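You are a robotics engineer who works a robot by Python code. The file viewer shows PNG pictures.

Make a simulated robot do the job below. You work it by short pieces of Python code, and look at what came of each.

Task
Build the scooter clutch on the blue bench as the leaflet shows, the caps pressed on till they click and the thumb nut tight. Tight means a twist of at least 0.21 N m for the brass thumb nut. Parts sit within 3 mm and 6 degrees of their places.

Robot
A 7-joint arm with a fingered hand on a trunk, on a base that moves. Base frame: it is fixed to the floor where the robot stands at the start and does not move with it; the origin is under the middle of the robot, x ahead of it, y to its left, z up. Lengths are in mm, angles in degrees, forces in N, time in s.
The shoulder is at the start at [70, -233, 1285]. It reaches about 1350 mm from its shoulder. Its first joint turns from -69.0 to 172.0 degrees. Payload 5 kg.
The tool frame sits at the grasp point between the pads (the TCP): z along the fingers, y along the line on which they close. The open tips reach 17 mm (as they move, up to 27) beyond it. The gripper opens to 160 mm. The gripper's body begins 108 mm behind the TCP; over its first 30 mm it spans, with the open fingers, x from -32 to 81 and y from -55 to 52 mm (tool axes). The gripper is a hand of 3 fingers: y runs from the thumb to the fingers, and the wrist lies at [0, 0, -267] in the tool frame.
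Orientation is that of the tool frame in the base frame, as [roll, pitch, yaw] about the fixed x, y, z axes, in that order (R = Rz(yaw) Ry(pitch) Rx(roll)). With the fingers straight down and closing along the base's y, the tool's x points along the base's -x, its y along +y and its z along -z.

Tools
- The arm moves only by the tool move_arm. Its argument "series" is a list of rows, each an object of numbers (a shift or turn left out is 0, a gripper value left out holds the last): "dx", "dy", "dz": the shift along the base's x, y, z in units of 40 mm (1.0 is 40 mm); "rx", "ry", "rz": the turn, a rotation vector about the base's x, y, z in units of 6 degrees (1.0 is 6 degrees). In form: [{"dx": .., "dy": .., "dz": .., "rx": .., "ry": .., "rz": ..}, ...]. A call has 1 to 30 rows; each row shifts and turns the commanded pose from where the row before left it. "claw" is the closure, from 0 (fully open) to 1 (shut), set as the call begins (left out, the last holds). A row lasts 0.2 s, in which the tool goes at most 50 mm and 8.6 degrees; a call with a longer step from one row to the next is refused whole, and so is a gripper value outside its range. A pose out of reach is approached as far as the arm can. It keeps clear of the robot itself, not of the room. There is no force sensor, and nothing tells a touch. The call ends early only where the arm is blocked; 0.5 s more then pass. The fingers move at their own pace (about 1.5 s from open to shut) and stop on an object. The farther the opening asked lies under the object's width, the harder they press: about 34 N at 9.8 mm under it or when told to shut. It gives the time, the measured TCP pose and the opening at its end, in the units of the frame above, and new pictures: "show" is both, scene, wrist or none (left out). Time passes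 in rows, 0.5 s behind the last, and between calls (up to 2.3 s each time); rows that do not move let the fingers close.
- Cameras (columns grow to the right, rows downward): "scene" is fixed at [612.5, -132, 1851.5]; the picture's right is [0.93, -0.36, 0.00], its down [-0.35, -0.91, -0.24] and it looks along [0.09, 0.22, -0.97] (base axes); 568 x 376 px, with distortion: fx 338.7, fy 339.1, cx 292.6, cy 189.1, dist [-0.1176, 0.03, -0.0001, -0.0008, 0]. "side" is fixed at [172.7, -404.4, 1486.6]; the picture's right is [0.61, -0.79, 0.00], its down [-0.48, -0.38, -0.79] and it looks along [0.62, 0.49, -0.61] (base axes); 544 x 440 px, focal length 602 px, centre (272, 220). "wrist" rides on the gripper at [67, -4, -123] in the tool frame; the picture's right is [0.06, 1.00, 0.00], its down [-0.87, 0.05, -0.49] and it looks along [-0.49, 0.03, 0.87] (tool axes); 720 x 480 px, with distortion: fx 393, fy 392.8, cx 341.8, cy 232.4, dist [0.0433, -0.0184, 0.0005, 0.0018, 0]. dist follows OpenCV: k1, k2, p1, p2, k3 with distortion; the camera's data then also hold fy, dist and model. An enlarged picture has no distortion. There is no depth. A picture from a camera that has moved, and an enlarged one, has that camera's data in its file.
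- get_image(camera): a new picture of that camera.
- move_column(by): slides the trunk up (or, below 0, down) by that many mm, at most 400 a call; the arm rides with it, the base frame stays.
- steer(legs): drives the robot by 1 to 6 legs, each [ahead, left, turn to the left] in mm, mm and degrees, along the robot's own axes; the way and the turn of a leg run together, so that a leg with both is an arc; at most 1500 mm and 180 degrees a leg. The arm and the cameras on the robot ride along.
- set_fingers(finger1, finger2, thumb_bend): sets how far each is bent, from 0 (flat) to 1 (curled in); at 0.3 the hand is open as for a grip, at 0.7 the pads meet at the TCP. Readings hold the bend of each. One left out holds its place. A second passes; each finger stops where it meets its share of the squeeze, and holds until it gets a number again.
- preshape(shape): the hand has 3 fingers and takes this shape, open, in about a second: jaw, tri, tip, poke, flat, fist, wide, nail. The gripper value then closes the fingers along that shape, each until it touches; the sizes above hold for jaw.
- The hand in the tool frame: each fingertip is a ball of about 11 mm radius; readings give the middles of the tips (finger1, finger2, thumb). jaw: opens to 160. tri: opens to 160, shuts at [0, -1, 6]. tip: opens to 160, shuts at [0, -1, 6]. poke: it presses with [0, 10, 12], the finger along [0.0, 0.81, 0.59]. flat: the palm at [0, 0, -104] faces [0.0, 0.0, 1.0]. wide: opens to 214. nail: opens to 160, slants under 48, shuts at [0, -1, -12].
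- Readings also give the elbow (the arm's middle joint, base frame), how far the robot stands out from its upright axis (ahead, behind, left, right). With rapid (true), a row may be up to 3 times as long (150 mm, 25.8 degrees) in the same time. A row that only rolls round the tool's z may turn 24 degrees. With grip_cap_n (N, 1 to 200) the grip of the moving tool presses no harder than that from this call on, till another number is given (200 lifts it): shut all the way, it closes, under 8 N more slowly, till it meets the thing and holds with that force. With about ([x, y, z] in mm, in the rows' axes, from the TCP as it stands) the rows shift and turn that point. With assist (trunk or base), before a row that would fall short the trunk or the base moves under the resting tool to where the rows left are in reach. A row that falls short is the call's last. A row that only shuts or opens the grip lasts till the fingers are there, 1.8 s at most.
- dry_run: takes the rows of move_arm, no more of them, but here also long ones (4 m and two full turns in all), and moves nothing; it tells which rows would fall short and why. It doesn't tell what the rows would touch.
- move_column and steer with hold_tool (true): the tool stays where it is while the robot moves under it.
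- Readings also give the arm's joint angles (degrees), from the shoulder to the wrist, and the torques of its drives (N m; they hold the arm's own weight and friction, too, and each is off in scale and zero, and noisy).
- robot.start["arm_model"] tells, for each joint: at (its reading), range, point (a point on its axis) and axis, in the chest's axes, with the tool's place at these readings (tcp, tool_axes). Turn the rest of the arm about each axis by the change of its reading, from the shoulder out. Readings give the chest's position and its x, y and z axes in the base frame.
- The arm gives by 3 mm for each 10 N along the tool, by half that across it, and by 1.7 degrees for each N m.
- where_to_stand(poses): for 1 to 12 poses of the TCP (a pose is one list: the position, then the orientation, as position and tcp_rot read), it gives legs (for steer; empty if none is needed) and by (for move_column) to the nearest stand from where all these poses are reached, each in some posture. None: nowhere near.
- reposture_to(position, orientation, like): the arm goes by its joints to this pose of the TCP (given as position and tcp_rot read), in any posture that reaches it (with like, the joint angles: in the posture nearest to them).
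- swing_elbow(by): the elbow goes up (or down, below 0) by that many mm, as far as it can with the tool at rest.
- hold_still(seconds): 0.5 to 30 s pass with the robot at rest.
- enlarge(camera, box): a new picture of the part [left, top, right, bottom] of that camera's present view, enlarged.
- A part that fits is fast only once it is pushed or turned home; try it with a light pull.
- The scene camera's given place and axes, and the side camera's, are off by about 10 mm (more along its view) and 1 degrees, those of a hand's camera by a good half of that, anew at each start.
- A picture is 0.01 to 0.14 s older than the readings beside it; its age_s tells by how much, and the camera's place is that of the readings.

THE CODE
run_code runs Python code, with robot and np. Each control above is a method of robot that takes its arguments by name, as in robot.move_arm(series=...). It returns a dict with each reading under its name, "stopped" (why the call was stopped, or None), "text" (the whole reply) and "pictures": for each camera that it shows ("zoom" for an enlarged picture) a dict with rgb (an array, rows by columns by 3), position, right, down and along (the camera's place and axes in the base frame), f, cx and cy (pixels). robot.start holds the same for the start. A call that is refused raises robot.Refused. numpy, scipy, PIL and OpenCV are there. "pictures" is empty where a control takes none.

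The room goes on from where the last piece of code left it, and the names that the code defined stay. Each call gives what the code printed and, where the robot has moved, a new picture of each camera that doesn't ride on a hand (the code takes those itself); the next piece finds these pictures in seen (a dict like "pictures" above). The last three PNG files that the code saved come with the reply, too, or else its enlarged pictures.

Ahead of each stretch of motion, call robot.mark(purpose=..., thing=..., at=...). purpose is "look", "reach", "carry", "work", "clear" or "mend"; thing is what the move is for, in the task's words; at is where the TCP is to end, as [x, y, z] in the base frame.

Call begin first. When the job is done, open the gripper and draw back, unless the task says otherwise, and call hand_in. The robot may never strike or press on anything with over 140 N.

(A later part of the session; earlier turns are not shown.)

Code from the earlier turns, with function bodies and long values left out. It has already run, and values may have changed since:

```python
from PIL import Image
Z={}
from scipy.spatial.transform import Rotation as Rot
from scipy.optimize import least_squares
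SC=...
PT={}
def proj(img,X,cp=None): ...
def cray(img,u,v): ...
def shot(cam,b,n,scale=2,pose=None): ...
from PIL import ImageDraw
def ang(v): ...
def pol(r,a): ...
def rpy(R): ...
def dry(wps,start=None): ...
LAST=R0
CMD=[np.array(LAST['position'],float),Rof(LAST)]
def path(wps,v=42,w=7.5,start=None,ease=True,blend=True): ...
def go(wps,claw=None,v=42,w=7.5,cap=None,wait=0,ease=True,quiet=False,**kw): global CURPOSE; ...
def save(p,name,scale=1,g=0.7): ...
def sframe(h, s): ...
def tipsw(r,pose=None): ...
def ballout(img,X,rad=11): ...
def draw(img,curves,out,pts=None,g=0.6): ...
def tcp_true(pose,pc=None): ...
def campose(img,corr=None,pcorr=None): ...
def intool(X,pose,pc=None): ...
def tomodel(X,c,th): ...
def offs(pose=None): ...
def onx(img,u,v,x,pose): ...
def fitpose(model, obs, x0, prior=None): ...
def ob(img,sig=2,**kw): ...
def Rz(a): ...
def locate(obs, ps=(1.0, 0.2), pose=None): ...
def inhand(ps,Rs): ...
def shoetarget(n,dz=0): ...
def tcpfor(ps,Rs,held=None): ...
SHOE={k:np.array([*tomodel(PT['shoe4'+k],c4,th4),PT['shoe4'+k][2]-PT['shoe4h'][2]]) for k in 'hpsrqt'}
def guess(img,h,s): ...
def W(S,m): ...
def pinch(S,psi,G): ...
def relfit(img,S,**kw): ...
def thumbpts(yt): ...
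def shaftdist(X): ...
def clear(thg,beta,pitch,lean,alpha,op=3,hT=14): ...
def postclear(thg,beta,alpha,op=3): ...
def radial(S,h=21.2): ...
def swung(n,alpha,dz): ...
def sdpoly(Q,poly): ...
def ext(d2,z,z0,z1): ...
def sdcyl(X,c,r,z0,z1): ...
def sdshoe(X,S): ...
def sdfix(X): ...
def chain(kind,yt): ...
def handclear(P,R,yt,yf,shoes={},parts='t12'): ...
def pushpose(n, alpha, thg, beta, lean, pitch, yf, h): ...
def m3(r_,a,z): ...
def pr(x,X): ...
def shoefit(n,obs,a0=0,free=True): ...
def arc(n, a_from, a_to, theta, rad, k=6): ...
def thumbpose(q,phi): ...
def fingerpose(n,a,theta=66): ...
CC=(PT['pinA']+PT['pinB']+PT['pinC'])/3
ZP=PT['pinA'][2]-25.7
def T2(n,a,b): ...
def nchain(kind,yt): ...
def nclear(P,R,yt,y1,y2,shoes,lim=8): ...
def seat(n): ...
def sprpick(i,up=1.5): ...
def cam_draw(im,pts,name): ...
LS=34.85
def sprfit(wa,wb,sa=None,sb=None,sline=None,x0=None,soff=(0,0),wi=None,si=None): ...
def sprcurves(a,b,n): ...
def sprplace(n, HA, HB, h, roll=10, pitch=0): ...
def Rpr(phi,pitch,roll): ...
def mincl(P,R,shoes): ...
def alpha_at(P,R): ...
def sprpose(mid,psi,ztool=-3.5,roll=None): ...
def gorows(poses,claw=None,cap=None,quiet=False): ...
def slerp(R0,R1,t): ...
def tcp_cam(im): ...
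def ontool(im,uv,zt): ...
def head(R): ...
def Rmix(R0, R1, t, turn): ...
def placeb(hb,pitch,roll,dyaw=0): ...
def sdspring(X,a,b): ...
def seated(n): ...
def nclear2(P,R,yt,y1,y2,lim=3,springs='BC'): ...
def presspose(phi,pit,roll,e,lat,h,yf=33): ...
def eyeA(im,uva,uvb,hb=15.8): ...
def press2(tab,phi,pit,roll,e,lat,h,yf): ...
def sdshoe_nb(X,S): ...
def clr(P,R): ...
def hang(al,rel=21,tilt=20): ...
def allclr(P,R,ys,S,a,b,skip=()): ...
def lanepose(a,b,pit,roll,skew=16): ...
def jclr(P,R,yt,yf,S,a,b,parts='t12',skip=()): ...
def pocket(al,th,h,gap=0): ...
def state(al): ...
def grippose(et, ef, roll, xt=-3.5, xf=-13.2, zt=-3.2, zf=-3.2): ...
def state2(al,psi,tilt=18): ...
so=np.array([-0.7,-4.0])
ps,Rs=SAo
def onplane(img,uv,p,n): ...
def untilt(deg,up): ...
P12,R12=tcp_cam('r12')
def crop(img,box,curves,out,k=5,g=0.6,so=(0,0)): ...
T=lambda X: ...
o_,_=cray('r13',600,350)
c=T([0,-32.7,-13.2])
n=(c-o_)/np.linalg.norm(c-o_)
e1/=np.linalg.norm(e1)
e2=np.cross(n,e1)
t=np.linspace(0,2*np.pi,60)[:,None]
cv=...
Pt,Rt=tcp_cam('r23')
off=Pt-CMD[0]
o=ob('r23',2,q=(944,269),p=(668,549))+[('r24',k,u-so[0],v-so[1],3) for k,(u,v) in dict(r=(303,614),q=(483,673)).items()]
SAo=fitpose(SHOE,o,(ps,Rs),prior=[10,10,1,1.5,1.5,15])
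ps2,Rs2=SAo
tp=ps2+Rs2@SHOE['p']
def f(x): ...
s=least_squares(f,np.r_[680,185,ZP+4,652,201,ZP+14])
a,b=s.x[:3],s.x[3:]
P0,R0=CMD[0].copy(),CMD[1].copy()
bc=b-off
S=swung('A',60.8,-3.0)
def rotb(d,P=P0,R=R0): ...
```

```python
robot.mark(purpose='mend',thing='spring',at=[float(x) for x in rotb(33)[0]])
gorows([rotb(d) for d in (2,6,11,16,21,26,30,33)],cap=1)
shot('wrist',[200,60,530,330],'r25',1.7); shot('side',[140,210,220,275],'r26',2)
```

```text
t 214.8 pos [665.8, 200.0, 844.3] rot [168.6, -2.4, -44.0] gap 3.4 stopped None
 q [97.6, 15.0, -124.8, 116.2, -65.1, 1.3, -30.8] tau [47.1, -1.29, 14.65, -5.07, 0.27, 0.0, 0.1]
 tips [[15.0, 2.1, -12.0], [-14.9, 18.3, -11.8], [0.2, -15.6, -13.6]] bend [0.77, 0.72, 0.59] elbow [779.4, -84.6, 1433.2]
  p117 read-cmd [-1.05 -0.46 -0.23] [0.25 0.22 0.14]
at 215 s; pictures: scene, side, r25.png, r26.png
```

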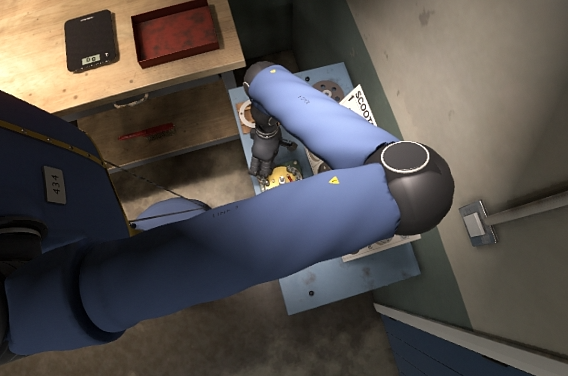

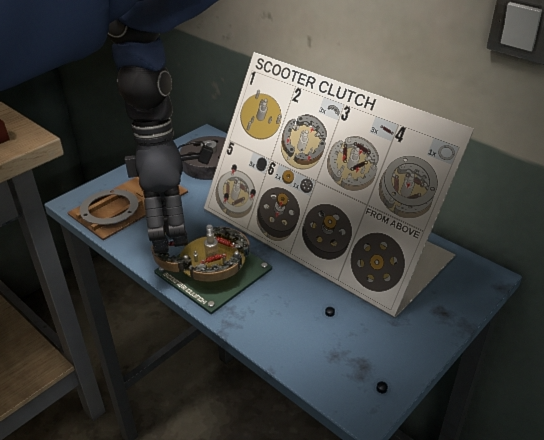

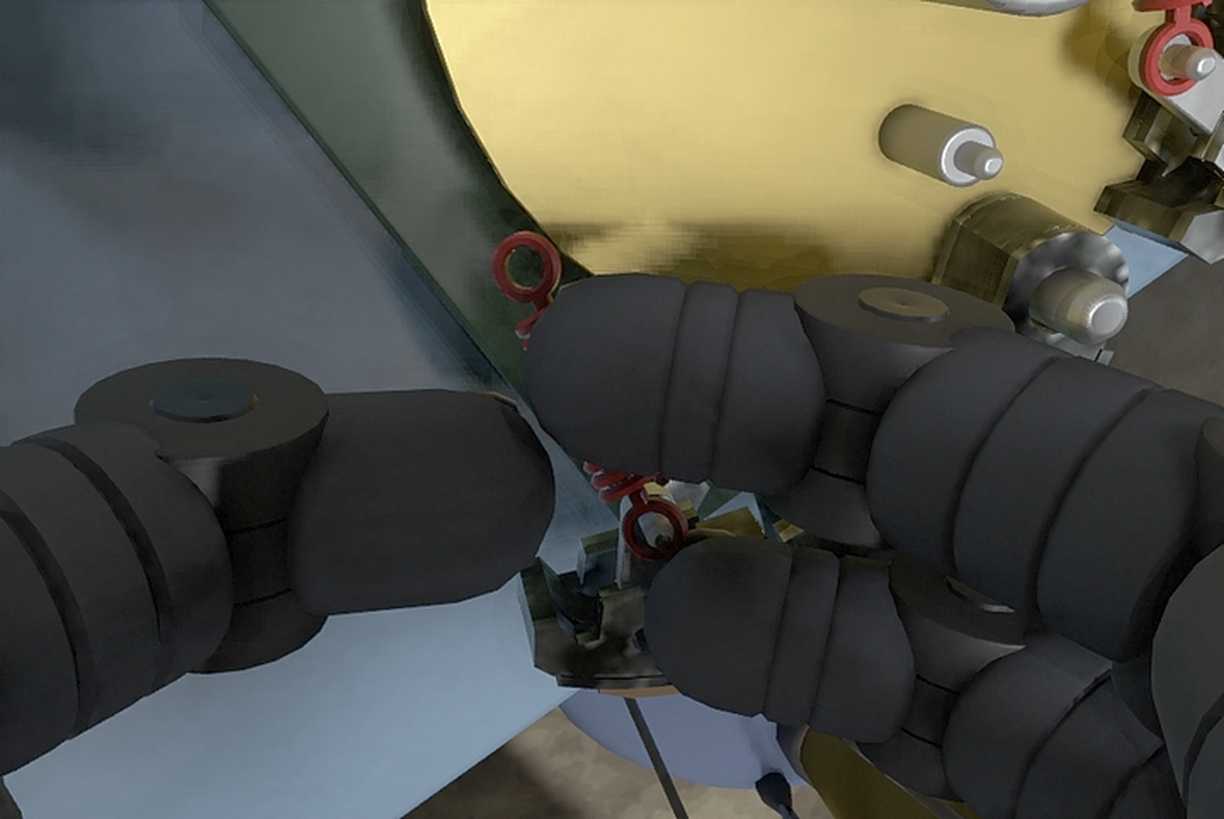

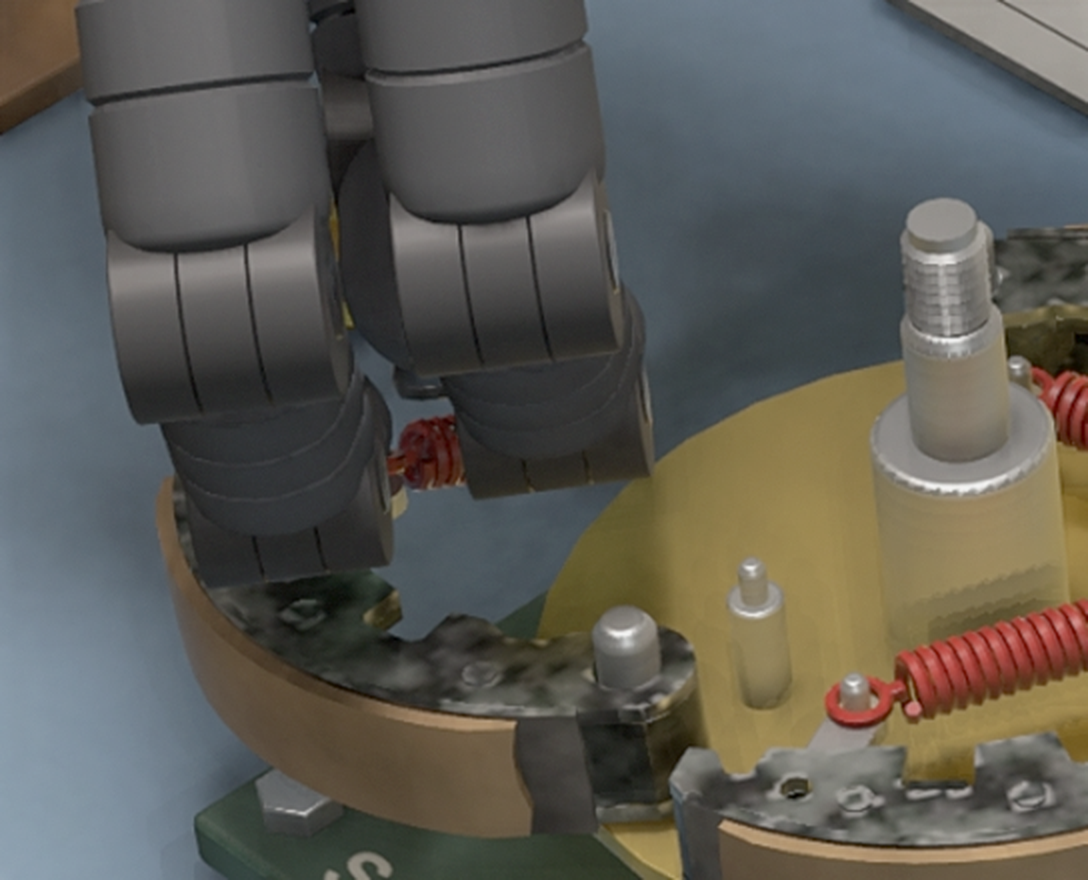

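```python
locate(ob('r25',2,postA=(992,165),pinA=(1107,317),tabB=(1203,65)),ps=(1.5,0.15))
Pt,Rt=tcp_cam('r25'); off=Pt-CMD[0]; print('off',off)
def f(x):
    a_,b_=x[:3],x[3:]
    return np.r_[(np.linalg.norm(a_-b_)-LS)/.1,(proj('r25',a_)-[527,266])/2,(proj('r25',b_)-[654,527])/2,(b_[2]-ZP-14.5)/0.7,(a_[2]-ZP-4)/1.5]
s=least_squares(f,np.r_[684,190,ZP+4,652,201,ZP+14]); a,b=s.x[:3],s.x[3:]; print(s.fun)
print(a-[0,0,ZP],b-[0,0,ZP],ang(b-a),np.degrees(np.arcsin((b-a)[2]/LS)),'r of a',np.linalg.norm((a-CC)[:2]))
print('in tool',Rt.T@(a-Pt),Rt.T@(b-Pt))
draw('r26',sprcurves(a,b,np.array([0,0,1.])),'r26d.png')
for psi in (ang(b-a),170,175):
    d=np.array([*pol(np.cos(np.radians(17.8)),psi),np.sin(np.radians(17.8))]); a_=b-d*LS
    for roll in (0,5,10):
        P,R=grippose(a_,b,roll,xt=-3,xf=-13.3,zt=-6.,zf=-3.5); print(psi,roll,allclr(P,R,(-30,28.5,28.5),S,a_,b),allclr(P,R,(-26,6,27),S,None,None))
```

```text
locate [ 0.15  0.72  0.48 -0.06 -0.01 -0.05] res [-0.39 -0.   -1.31 -0.38  1.9   0.42]
true-cmd (array([-0.9 ,  0.26,  0.25]), array([0.2 , 0.21, 0.09]))
off [-0.64 -0.21  0.9 ]
[ 0.08  0.08  0.16 -0.1  -0.19  0.16 -0.03]
[684.88 191.69   3.96] [652.99 200.89  14.62] 163.91449634204636 17.803281806603472 r of a 58.20750315068302
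in tool [19.04 -8.34  6.75] [-9.79  9.28 -1.83]
163.91449634204636 0 {'tplate': -5.8, 'tsA': -0.6, '2A': -0.1, '1A': 0.3} {'tplate': -4.9, '2A': -0.6, 'tC': 1.8, '1plate': 1.9}
163.91449634204636 5 {'tplate': -5.6, 'tsA': -0.6, '2A': -0.3, '2sA': 1.9} {'tplate': -4.8, '2A': -0.5, 'tC': 3.7, '1plate': 4.2}
163.91449634204636 10 {'tplate': -5.6, 'tsA': -0.6, '2A': -0.4, '2sA': 1.9} {'tplate': -4.7, '2A': -0.4, 'tC': 5.5, '1plate': 6.0}
170 0 {'tplate': -2.6, 'tsA': -0.6, '2A': -0.4, '2sA': 1.9} {'tplate': -2.5, '2A': -0.6, '1plate': 1.9, '1A': 5.8}
170 5 {'tplate': -2.3, '2A': -0.7, 'tsA': -0.6, '2sA': 1.9} {'tplate': -2.2, '2A': -0.5, '1plate': 4.2, '1pin': 7.6}
170 10 {'tplate': -2.0, '2A': -0.8, 'tsA': -0.6, '2sA': 1.9} {'tplate': -2.0, '2A': -0.5, '1plate': 6.0, '1pin': 9.6}
175 0 {'tsA': -0.6, '2A': -0.4, 'tplate': 0.9, '2sA': 1.9} {'2A': -0.6, 'tplate': 0.3, '1plate': 1.9, '1pin': 5.5}
175 5 {'2A': -0.9, 'tsA': -0.6, 'tplate': 1.3, '2sA': 1.9} {'2A': -0.6, 'tplate': 0.8, '1plate': 4.2, '1pin': 7.6}
175 10 {'2A': -1.1, 'tsA': -0.6, 'tplate': 1.6, '2sA': 1.9} {'2A': -0.5, 'tplate': 0.6, '1plate': 6.0, '1pin': 10.3}
at 215 s; pictures: r26d.png
```

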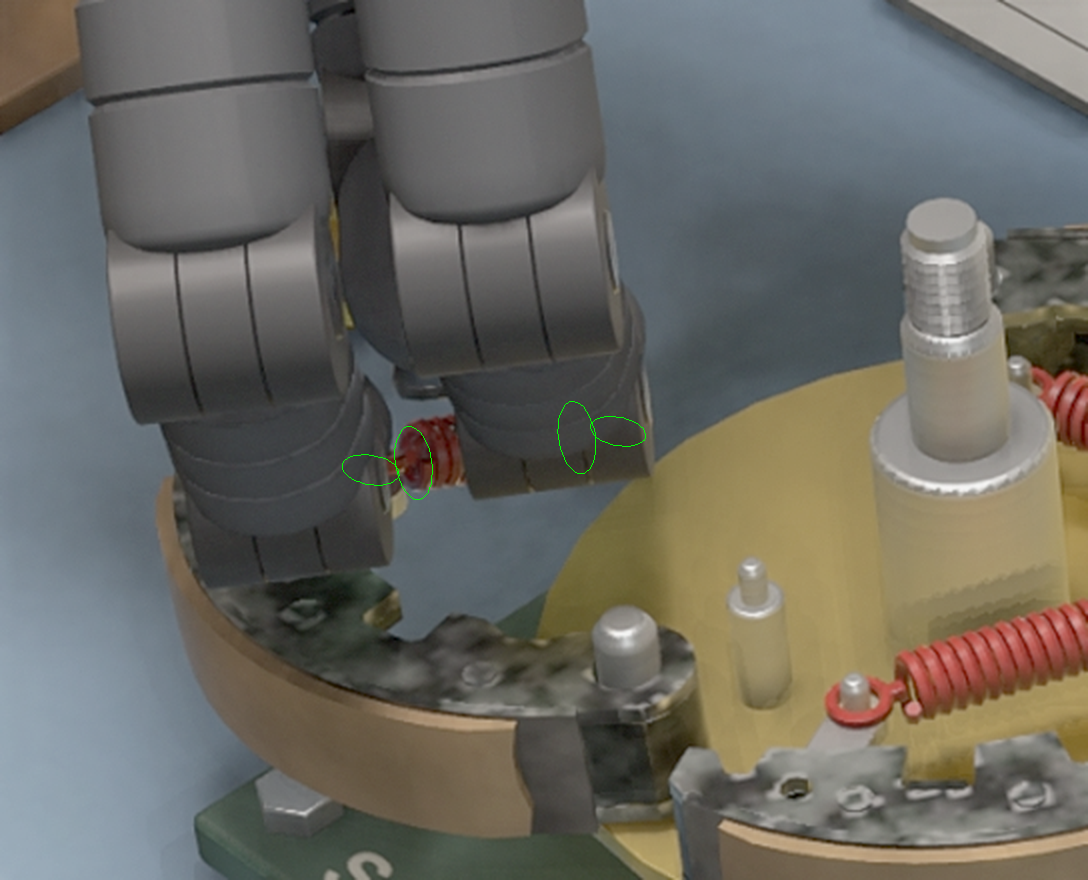

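```python
S=swung('A',60.3,-3.0)
y1=22.7; N1=np.array([9.5,y1-5.9,-1.0]); Rn=Rpr(224,-8,-20)
def spr(psi): 
    d=np.array([*pol(np.cos(np.radians(17.8)),psi),np.sin(np.radians(17.8))]); return b-d*LS,b
def nudge(psi,side,L=22,dz=-1.0):
    a_,_=spr(psi); m=b+(a_-b)*L/LS; q=m+np.array([*pol(side,psi+90),dz]); return q-Rn@N1,Rn
P0,R0=CMD[0].copy(),CMD[1].copy()
for nm,(P,R),psi in (('now+3',(P0+off+[0,0,3.5],R0),164),('pre',nudge(164,12,dz=1.5),164),('pre2',nudge(164,6.5),164),('mid',nudge(173,4.5),173),('end',nudge(183,4.5),183)):
    print(nm,P,allclr(P,R,(-24.2,y1,y1),S,*spr(psi)))
a_,_=spr(182); Pg,Rg=grippose(a_,b,5,xt=-3,xf=-13.3,zt=-6.,zf=-3.5); print(Pg,head(Rg))
```

```text
now+3 [666.21 200.25 848.93] {'2A': 2.4, '2sA': 4.1, '1pin': 10.1, 'tsA': 11.9}
pre [674.7  202.28 843.53] {'2sA': -0.5, '2A': -0.4, '1post': -0.1, '1shaft': 2.6}
pre2 [676.21 207.57 841.03] {'2A': -1.7, '2sA': -1.3, '1post': -0.3, '1sA': 1.0}
mid [678.11 212.57 841.03] {'1sA': -1.0, '2A': -0.5, '2sA': -0.4, '1post': 1.9}
end [679.02 216.19 841.03] {'1sA': -1.0, '2sA': 0.3, '2A': 0.9, '1plate': 3.0}
[670.28 193.22 838.78] 200.2269209984636
at 215 s; pictures: none, as the robot has not moved
```

```python
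res=[]
for phi in (205,215,225,240):
  for pit in (-10,-18,-25):
    for roll in (-12,-18,-25):
      for L in (16,20,24):
        Rn=Rpr(phi,pit,roll); m=[]
        for psi,side in ((164,7.5),(173,4.5),(183,4.5)):
            c=allclr(*nudge(psi,side,L,0.0),(-24.2,y1,y1),S,*spr(psi),skip=('1sA',)); m.append(min(c.items(),key=lambda kv:kv[1]))
        res.append((min(v for k,v in m),phi,pit,roll,L,m))
for r in sorted(res,key=lambda r:-r[0])[:12]: print(r)
```

```text
(2.5, 205, -25, -25, 16, [('2sA', 2.5), ('1plate', 4.0), ('1plate', 4.4)])
(1.6, 205, -25, -18, 16, [('2sA', 1.6), ('2sA', 5.1), ('1plate', 5.5)])
(1.4, 215, -18, -25, 16, [('2A', 1.4), ('1plate', 4.1), ('1plate', 4.6)])
(1.4, 215, -25, -25, 16, [('2sA', 1.4), ('1plate', 4.0), ('1plate', 4.6)])
(1.3, 205, -18, -18, 16, [('2sA', 1.3), ('2sA', 4.6), ('1plate', 5.5)])
(1.3, 205, -25, -25, 20, [('2sA', 1.3), ('1plate', 2.8), ('1plate', 3.0)])
(1.3, 205, -25, -25, 24, [('2sA', 1.3), ('1plate', 1.6), ('1plate', 1.7)])
(1.2, 205, -18, -25, 16, [('1pin', 1.2), ('1plate', 4.1), ('1plate', 4.4)])
(1.1, 205, -18, -25, 20, [('2sA', 1.1), ('1plate', 2.9), ('1plate', 3.0)])
(1.1, 205, -18, -25, 24, [('2sA', 1.1), ('1plate', 1.6), ('1plate', 1.8)])
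(1.1, 215, -10, -25, 16, [('2A', 1.1), ('2A', 3.4), ('1plate', 4.7)])
(1.0, 205, -10, -18, 16, [('2A', 1.0), ('2sA', 3.8), ('2A', 5.1)])
at 215 s; pictures: none, as the robot has not moved
```

```python
BODY=[((0,0,-267),62),((0,0,-200),50),((0,0,-135),58),((67,-4,-123),26),((50,0,-150),30),((0,0,-320),62)]
def bodyclr(P,R):
    X=P+np.array([c for c,r in BODY],float)@R.T; rr=np.array([r for c,r in BODY]); o=sdfix(X)
    return {k:round(float((v-rr).min())) for k,v in o.items() if k in('leaf','shaft')}
Rn=Rpr(205,-23,-23)
y1=22.7; N1=np.array([9.5,y1-5.9,-1.0])
pre0=nudge(164,11,16,4.5); pre=nudge(164,8,16,0.3); end=nudge(183,4.3,16,0)
start=(P0+off,R0); up=(P0+off+[0,0,5],R0)
mid=(0.5*(up[0]+pre0[0])+[0,0,3],slerp(R0,Rn,0.5))
for P,R in path([up,mid,pre0,pre],v=4,w=5,start=start)+[nudge(173,4.5,16,0),end]:
    print(P,allclr(P,R,(-24.2,y1,y1),S,*spr(164)),bodyclr(P,R))
dry([(p-off,R) for p,R in (up,mid,pre0,pre,end)])
```

```text
[666.21 200.25 847.22] {'2A': 0.7, '2sA': 3.0, '1pin': 8.6, 'tsA': 11.4} {'shaft': 60, 'leaf': 115}
[666.31 200.29 850.44] {'2A': 4.1, '2sA': 5.3, '1pin': 11.5, 'tsA': 12.4} {'shaft': 62, 'leaf': 116}
[667.26 200.66 850.52] {'2A': 4.0, '2sA': 5.5, '1pin': 11.1, 'tsA': 12.4} {'shaft': 58, 'leaf': 108}
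[668.2  201.04 850.61] {'2A': 4.2, '2sA': 6.1, '1pin': 10.8, '1sA': 12.0} {'shaft': 55, 'leaf': 100}
[669.15 201.41 850.69] {'2A': 4.9, '2sA': 7.0, '1pin': 10.3, '1sA': 11.5} {'shaft': 51, 'leaf': 92}
[670.1  201.79 850.22] {'2A': 5.3, '2sA': 7.6, '1pin': 9.3, '1sA': 10.7} {'shaft': 48, 'leaf': 84}
[671.05 202.16 848.71] {'2A': 4.7, '2sA': 6.9, '1pin': 7.6, '1sA': 9.3} {'shaft': 43, 'leaf': 76}
[672.   202.53 847.2 ] {'2A': 4.4, '2sA': 5.8, '1pin': 6.2, '1sA': 7.9} {'shaft': 39, 'leaf': 68}
[672.95 202.91 845.69] {'1pin': 4.6, '2A': 4.6, '2sA': 4.7, '1sA': 6.7} {'shaft': 35, 'leaf': 61}
[673.67 204.24 843.35] {'2sA': 3.2, '2A': 4.0, '1pin': 4.2, '1sA': 4.5} {'shaft': 33, 'leaf': 57}
[674.02 205.44 841.6 ] {'2sA': 2.4, '1sA': 2.9, '2A': 3.4, '1pin': 3.9} {'shaft': 33, 'leaf': 56}
[674.16 205.94 840.87] {'2sA': 2.2, '1sA': 2.4, '2A': 2.9, '1pin': 4.0} {'shaft': 33, 'leaf': 56}
[676.3  211.51 840.57] {'1sA': -3.6, '1plate': 4.4, '2sA': 5.7, '2A': 6.2} {'shaft': 37, 'leaf': 54}
[677.16 214.34 840.57] {'1sA': -4.2, '1plate': 4.7, '2sA': 7.6, '2A': 8.1} {'shaft': 39, 'leaf': 53}
every row is in reach
fingertips at the last pose, as now bent (base frame): [[687.0, 200.0, 843.0], [663.0, 216.0, 861.0], [696.0, 222.0, 844.0]]
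at 215 s; pictures: scene, side
```

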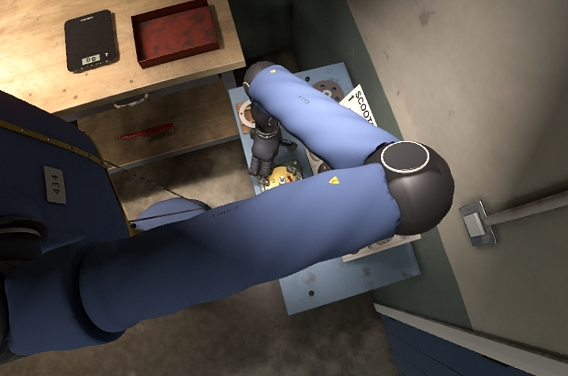

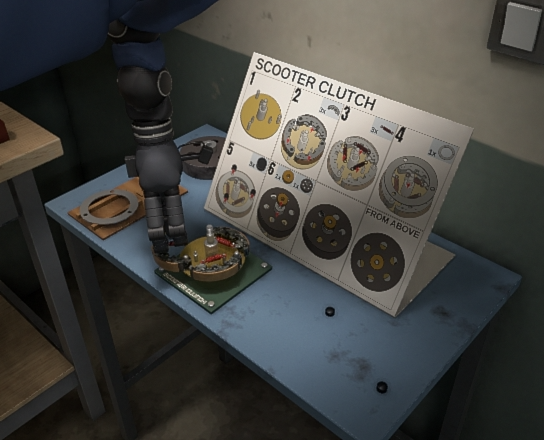

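```python
robot.mark(purpose='mend',thing='spring',at=[float(x) for x in end[0]])
go([],claw=1-24/160,wait=3,quiet=True); print(LAST['fingertips'])
go([(p-off,R) for p,R in (up,mid,pre0)],v=4,w=5)
shot('wrist',[200,60,530,330],'r27',1.7); shot('side',[140,210,220,275],'r28',2)
```

```text
p118 read-cmd [0.35 1.24 0.27] [0.32 0.15 0.05]
[[14.2, 23.2, -11.7], [-15.2, 23.3, -11.6], [-0.3, -24.8, -13.4]]
t 218.5 pos [672.9, 204.6, 842.7] rot [157.2, 23.3, -65.0] gap 25.0 stopped None
 q [90.3, 29.2, -119.4, 105.9, -55.5, 23.8, -36.3] tau [49.68, -0.35, 16.07, -2.75, 0.49, 1.11, 0.05]
 tips [[14.2, 23.2, -11.7], [-14.9, 21.8, -12.8], [-0.3, -24.8, -13.4]] bend [0.69, 0.7, 0.55] elbow [751.7, -218.8, 1370.7]
  p119 read-cmd [-1.08  1.33 -1.46] [ 0.35 -0.04 -0.08]
at 218 s; pictures: scene, side, r27.png, r28.png
```

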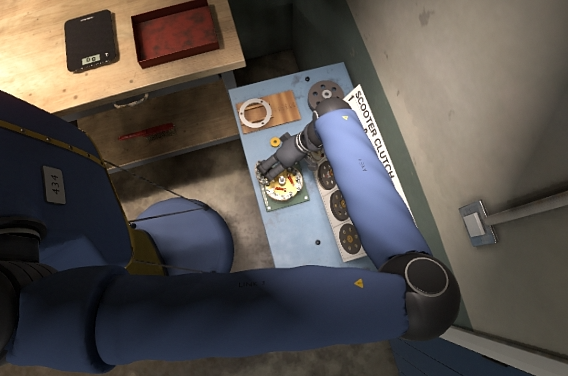

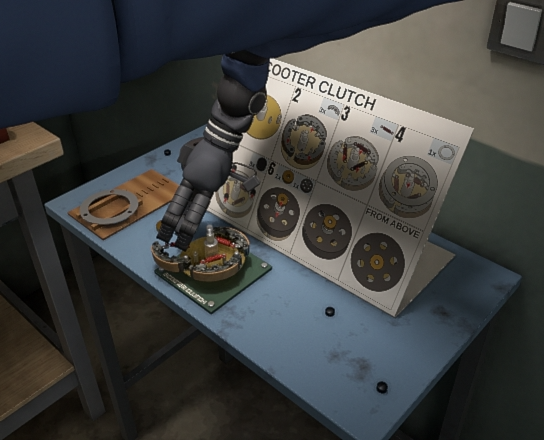

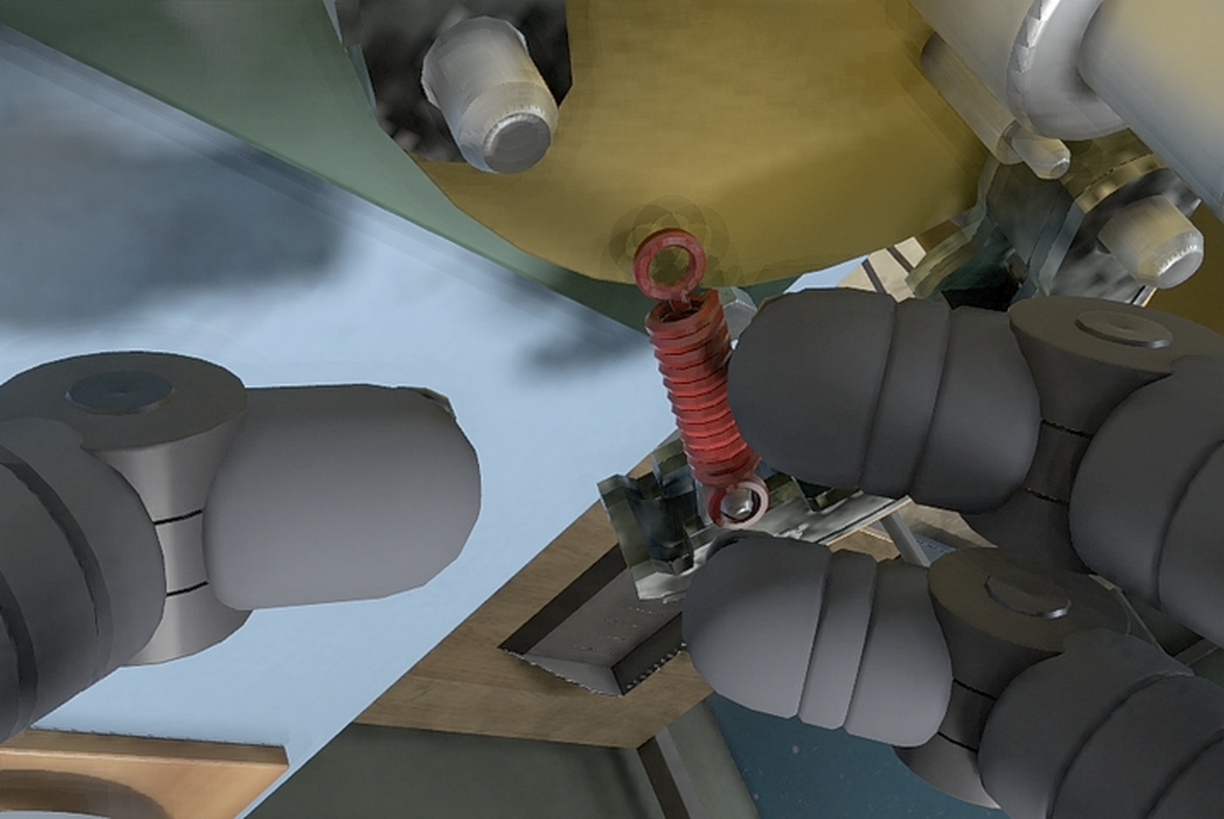

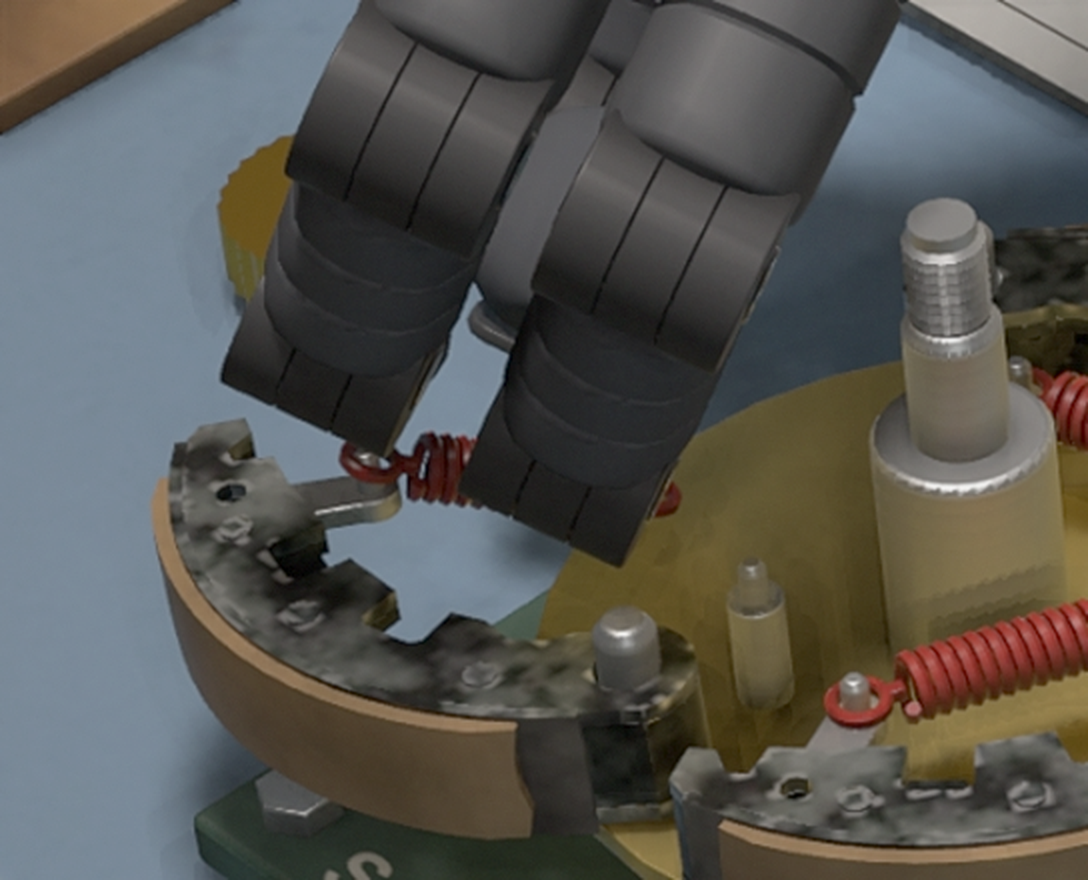

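```python
shot('wrist',[350,130,450,260],'r29',1.7); shot('side',[158,232,198,258],'r30',2)
locate(ob('r27',2,pinC=(519,141),postA=(1058,165),pinA=(1180,267)),ps=(1.5,0.15))
Pt,Rt=tcp_cam('r27'); off=Pt-CMD[0]; print('off',off)
def f(x):
    a_,b_=x[:3],x[3:]
    return np.r_[(np.linalg.norm(a_-b_)-LS)/.1,(proj('r27',a_)-[670,264])/2,(proj('r27',b_)-[738,502])/2,(proj('r28',b_)+so-[368,460])/2,(proj('r28',a_)+so-[652,497])/[5,4]]
s=least_squares(f,np.r_[680,183,ZP+3,652,201,ZP+15]); a,b=s.x[:3],s.x[3:]; print(s.fun)
print(a-[0,0,ZP],b-[0,0,ZP],ang(b-a),np.degrees(np.arcsin((b-a)[2]/LS)),'r of a',np.linalg.norm((a-CC)[:2]))
print('in tool',Rt.T@(a-Pt),Rt.T@(b-Pt))
```

```text
locate [ 0.83  1.   -0.85  0.01 -0.03  0.07] res [-0.11  0.24  0.01  0.22  0.02 -0.65]
true-cmd (array([-0.25,  2.32, -2.31]), array([ 0.36, -0.07, -0.01]))
off [-0.33  0.37 -0.64]
[ 0.04  0.12 -0.55  0.17 -0.98 -0.47 -0.73 -1.45 -0.91]
[677.91 180.27   3.85] [652.47 200.56  16.31] 141.41964763118028 20.9576726098346 r of a 47.65043240771853
in tool [23.35  7.09 -1.25] [-8.38 20.37  4.42]
at 218 s; pictures: r29.png, r30.png
```

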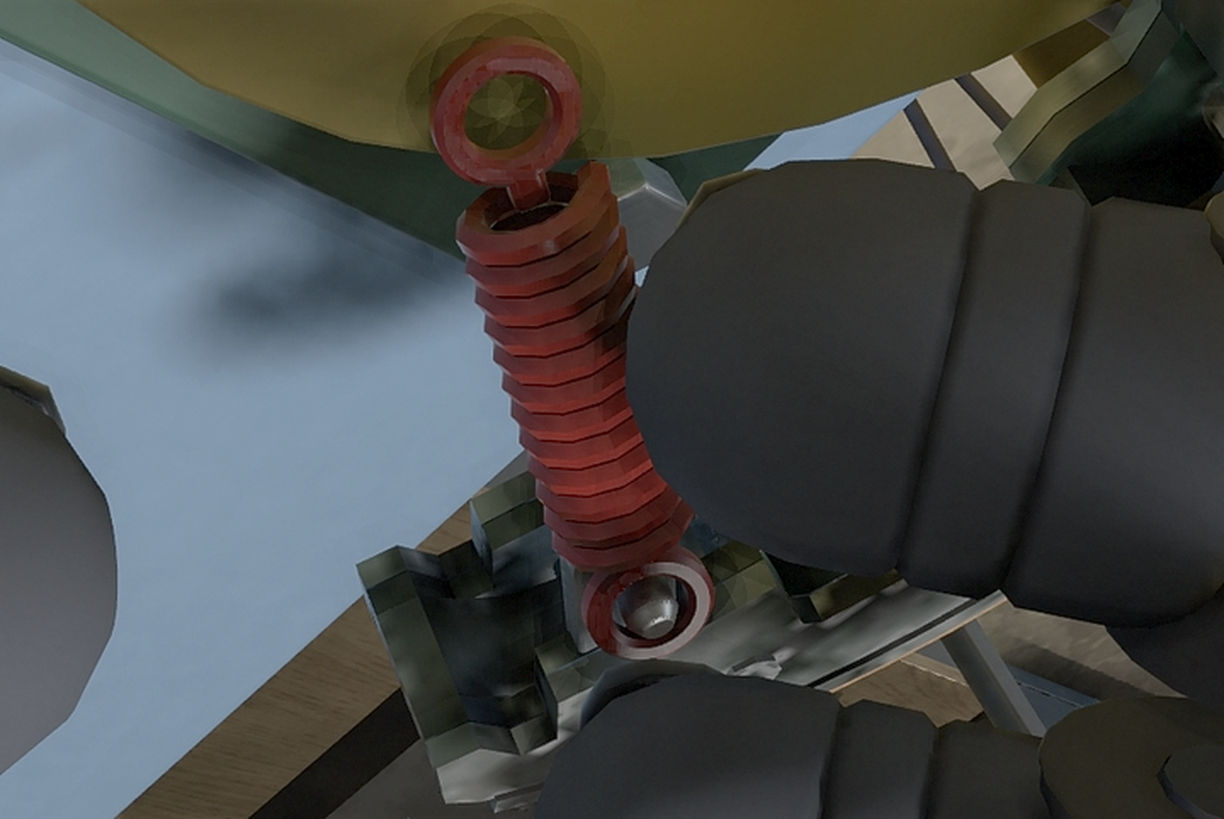

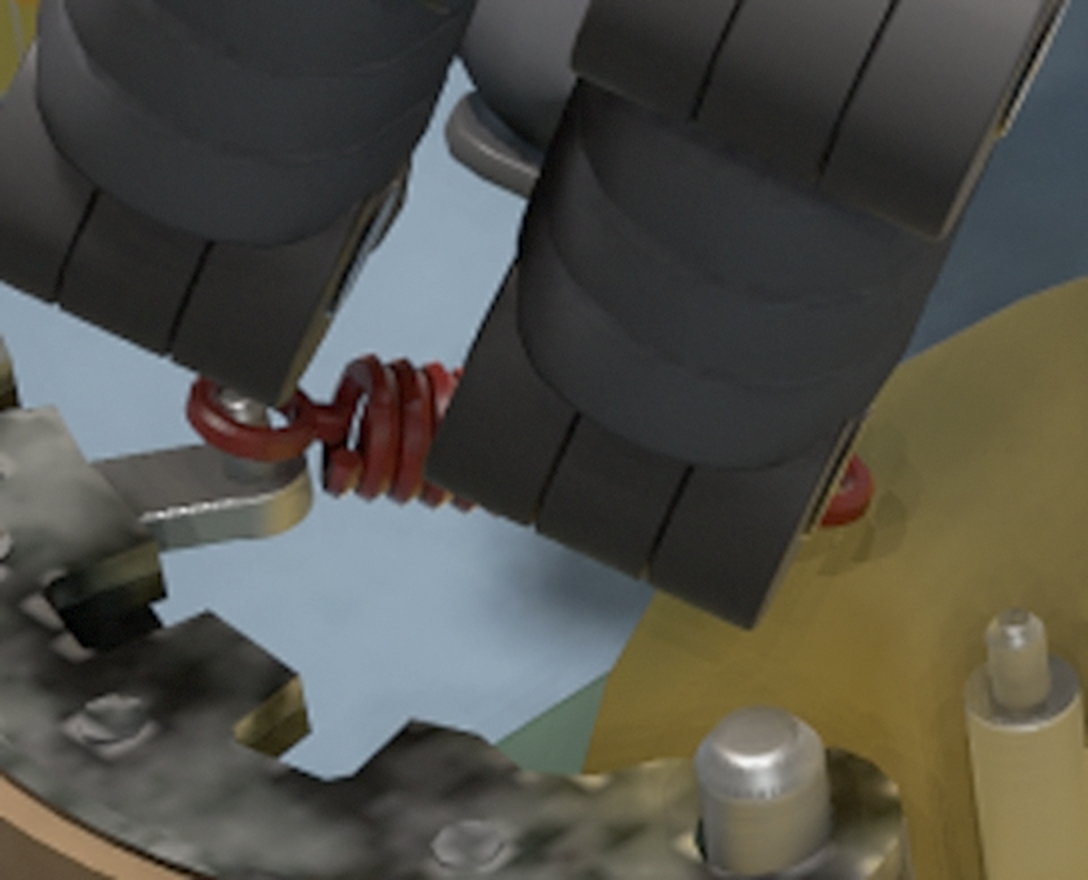

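```python
P0,R0=CMD[0].copy(),CMD[1].copy()
d=R0@np.array([0.3,0.83,-0.47]); print(d)
robot.mark(purpose='mend',thing='spring',at=[float(x) for x in P0+d*3+[0,0,7]])
gorows([(P0+d*1.5+[0,0,0.5],R0),(P0+d*3+[0,0,3],R0),(P0+d*3+[0,0,7],R0)])
shot('wrist',[200,60,530,330],'r31',1.7); shot('side',[158,232,198,258],'r32',2)
```

```text
[-0.28 -0.76  0.58]
t 219.5 pos [672.8, 201.6, 851.9] rot [157.2, 23.3, -65.0] gap 25.0 stopped None
 q [91.0, 29.4, -119.8, 106.5, -55.2, 24.1, -35.9] tau [50.04, -0.74, 15.9, -3.43, 0.41, 1.27, 0.04]
 tips [[14.2, 23.2, -11.7], [-14.9, 21.8, -12.8], [-0.3, -24.8, -13.4]] bend [0.69, 0.7, 0.55] elbow [753.0, -219.6, 1378.5]
  p120 read-cmd [-0.33  0.62 -1.  ] [ 0.35 -0.04 -0.08]
at 219 s; pictures: scene, side, r31.png, r32.png
```

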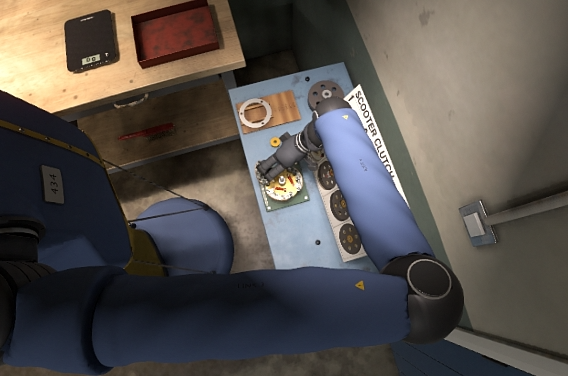

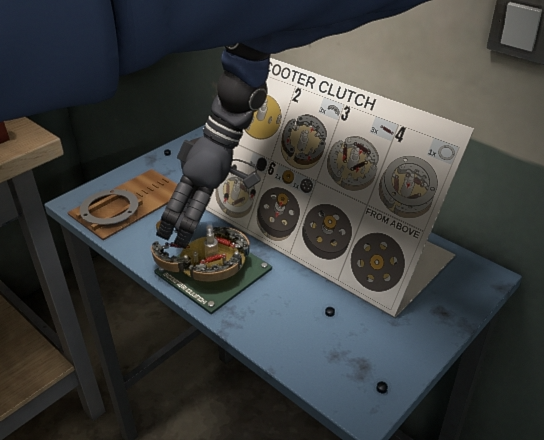

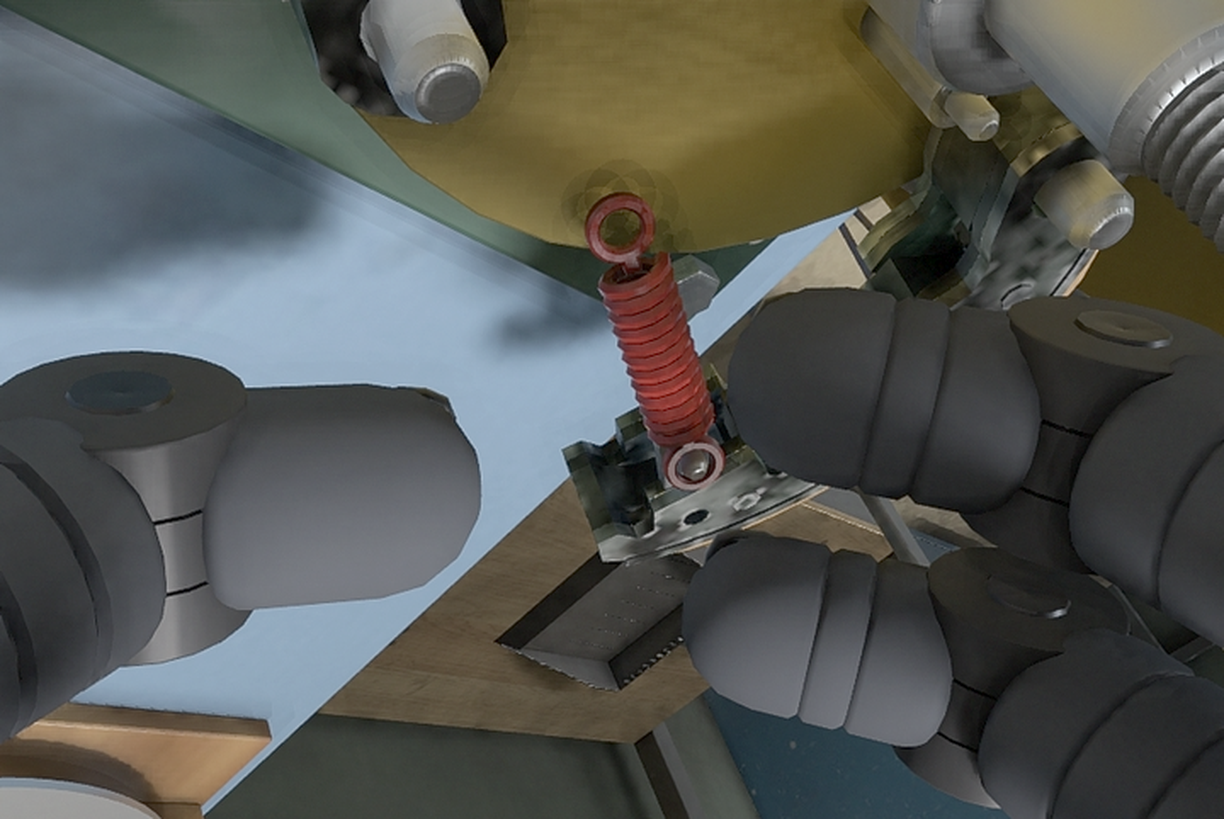

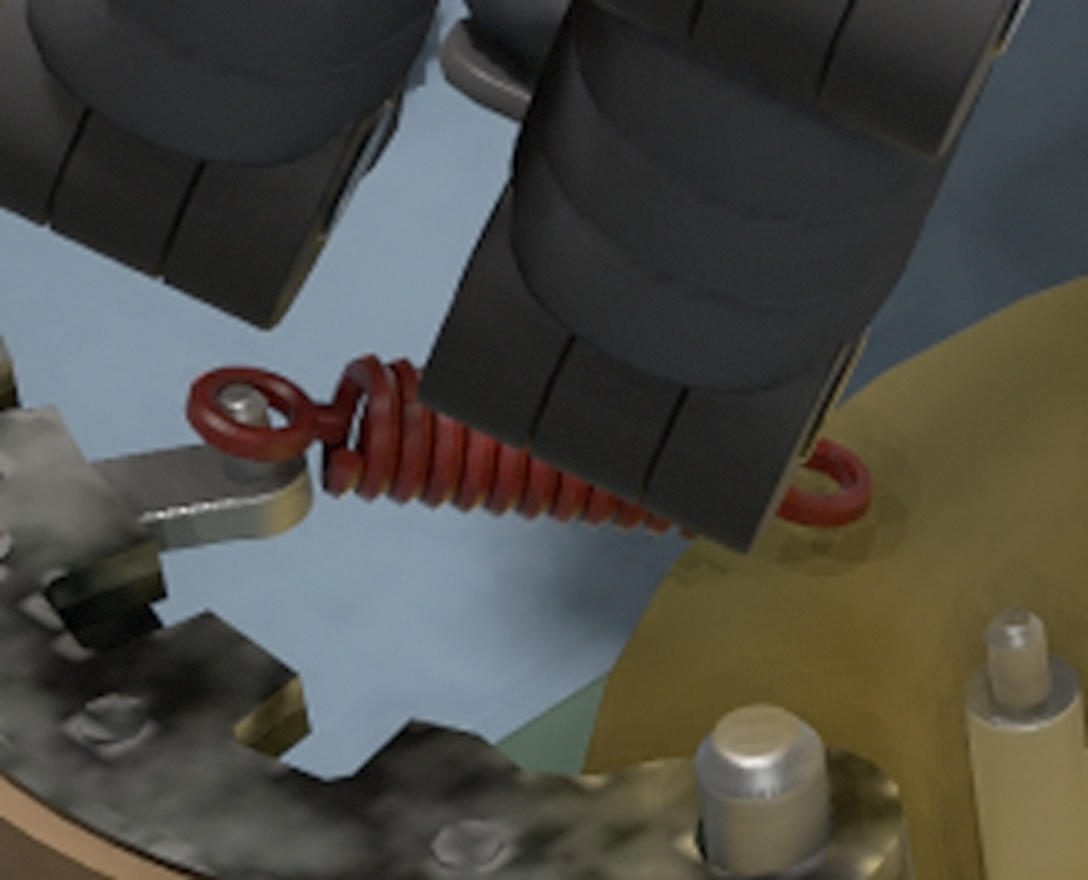

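```python
locate(ob('r31',2,pinC=(447,92),postA=(990,127),pinA=(1113,231)),ps=(1.5,0.15))
Pt,Rt=tcp_cam('r31'); off=Pt-CMD[0]; print('off',off)
so2=np.array([1018,621])-proj('r32',PT['postA']); print(so2,np.array([757,735])-proj('r32',PT['pinA']))
so2=(so2+np.array([757,735])-proj('r32',PT['pinA']))/2
def f(x):
    a_,b_=x[:3],x[3:]
    return np.r_[(np.linalg.norm(a_-b_)-LS)/.2,(proj('r31',a_)-[620,227])/2,(proj('r31',b_)-[694,463])/2,(proj('r27',a_)-[670,264])/2,(proj('r27',b_)-[738,502])/2,(proj('r32',b_)+so2-[252,413])/4,(proj('r32',a_)+so2-[811,481])/4]
s=least_squares(f,np.r_[a,b]); a,b=s.x[:3],s.x[3:]; print(s.fun)
print(a-[0,0,ZP],b-[0,0,ZP],ang(b-a),np.degrees(np.arcsin((b-a)[2]/LS)),np.linalg.norm(b-a))
def crosspose(side,pit,tilt,sh,zc,yaw=0):
    # side +1: fingers north. tilt: hand's slope along the spring; sh: shift of the hand toward b; zc: coil centre in the tool
    psi=ang(b-a); m=(a+b)/2+(b-a)/LS*sh
    R=Rpr(psi-90*side+yaw,pit,0); v=np.array([*pol(1,psi-90),0]); R=Rot.from_rotvec(v*np.radians(tilt)).as_matrix()@R
    return m-R@np.array([0,0,zc]),R
res=[]
for side in (1,-1):
  for pit in (-25,-15,-5,5,15,25):
    for tilt in (12,21,28):
      for sh in (-3,0,3):
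        P,R=crosspose(side,pit,tilt,sh,-5); c1=allclr(P,R,(-18.5,17.5,17.5),S,None,None); c2=allclr(P,R,(-13,12.5,12.5),S,None,None)
        res.append((min(min(c1.values()),min(c2.values())),side,pit,tilt,sh,c1,c2))
for r in sorted(res,key=lambda r:-r[0])[:10]: print(r)
print([r for r in sorted(res,key=lambda r:-r[0]) if r[1]==-1][:3])
```

```text
locate [-1.74  0.19 -0.93  0.02 -0.04  0.02] res [ 0.2   0.1  -0.46  0.71  0.26 -1.03]
true-cmd (array([-2.06,  0.81, -1.93]), array([ 0.37, -0.08, -0.05]))
off [-1.55  0.56 -1.96]
[ 2.27 -3.11] [-2.33 -4.4 ]
[ 0.02  0.08  0.13 -0.09  0.4   0.04 -0.83  0.24 -1.15 -0.42 -0.59 -0.62 -0.56]
[678.27 180.08   4.11] [652.76 200.36  16.47] 141.507459586463 20.78019006301724 34.85381331488049
(0.3, -1, -25, 12, -3, {'1shaft': 2.0, '1post': 3.0, '2A': 3.4, '1plate': 5.3}, {'2A': 0.3, '1shaft': 2.0, 'tplate': 2.5, '1plate': 3.2})
(-0.3, 1, 15, 12, 3, {'2plate': -0.3, 'tpin': 0.2, '1A': 3.0, 'tA': 6.6}, {'2plate': 1.0, '1A': 1.6, 'tpin': 1.8, 'tA': 5.8})
(-0.3, -1, -25, 12, 0, {'2A': 0.9, '1post': 4.5, '1shaft': 5.0, '1plate': 6.3}, {'2A': -0.3, '1plate': 4.3, '1post': 4.3, '1shaft': 4.9})
(-0.6, -1, -25, 21, 3, {'1shaft': -0.6, '1post': 1.7, '2A': 3.8, '1plate': 4.2}, {'1shaft': -0.2, '1post': 1.8, '2A': 1.8, '1plate': 2.2})
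(-0.9, -1, -25, 12, 3, {'2A': 1.1, '1post': 5.5, '1plate': 7.4, '1shaft': 8.0}, {'2A': -0.9, '1post': 4.8, 'tA': 4.9, '1plate': 5.3})
(-1.2, -1, -15, 12, 0, {'1post': -0.7, '2A': 0.0, '1pin': 0.5, '1plate': 4.3}, {'1post': -1.2, '2A': -0.1, '1plate': 3.0, '1pin': 3.3})
(-1.2, -1, -15, 12, 3, {'2A': -0.9, '1post': 0.2, '1pin': 0.9, '1plate': 5.4}, {'2A': -1.2, '1post': -0.3, '1pin': 3.7, '1plate': 4.1})
(-1.4, 1, 15, 12, 0, {'2plate': -1.4, 'tpin': -0.9, '1A': 5.7, 'tA': 5.8}, {'2plate': -0.1, 'tpin': 1.8, '1A': 1.8, 'tA': 6.2})
(-1.5, 1, 25, 12, 0, {'2plate': -1.5, '1A': 4.9, 'tpin': 6.2, 'tplate': 9.9}, {'2plate': -1.3, '1A': 0.7, 'tplate': 7.6, 'tA': 8.1})
(-1.5, 1, 25, 12, 3, {'2plate': -1.5, '1A': 2.3, 'tpin': 6.5, 'tA': 9.7}, {'2plate': -0.2, '1A': 0.5, 'tA': 6.0, 'tpin': 8.5})
[(0.3, -1, -25, 12, -3, {'1shaft': 2.0, '1post': 3.0, '2A': 3.4, '1plate': 5.3}, {'2A': 0.3, '1shaft': 2.0, 'tplate': 2.5, '1plate': 3.2}), (-0.3, -1, -25, 12, 0, {'2A': 0.9, '1post': 4.5, '1shaft': 5.0, '1plate': 6.3}, {'2A': -0.3, '1plate': 4.3, '1post': 4.3, '1shaft': 4.9}), (-0.6, -1, -25, 21, 3, {'1shaft': -0.6, '1post': 1.7, '2A': 3.8, '1plate': 4.2}, {'1shaft': -0.2, '1post': 1.8, '2A': 1.8, '1plate': 2.2})]
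at 219 s; pictures: none, as the robot has not moved
```

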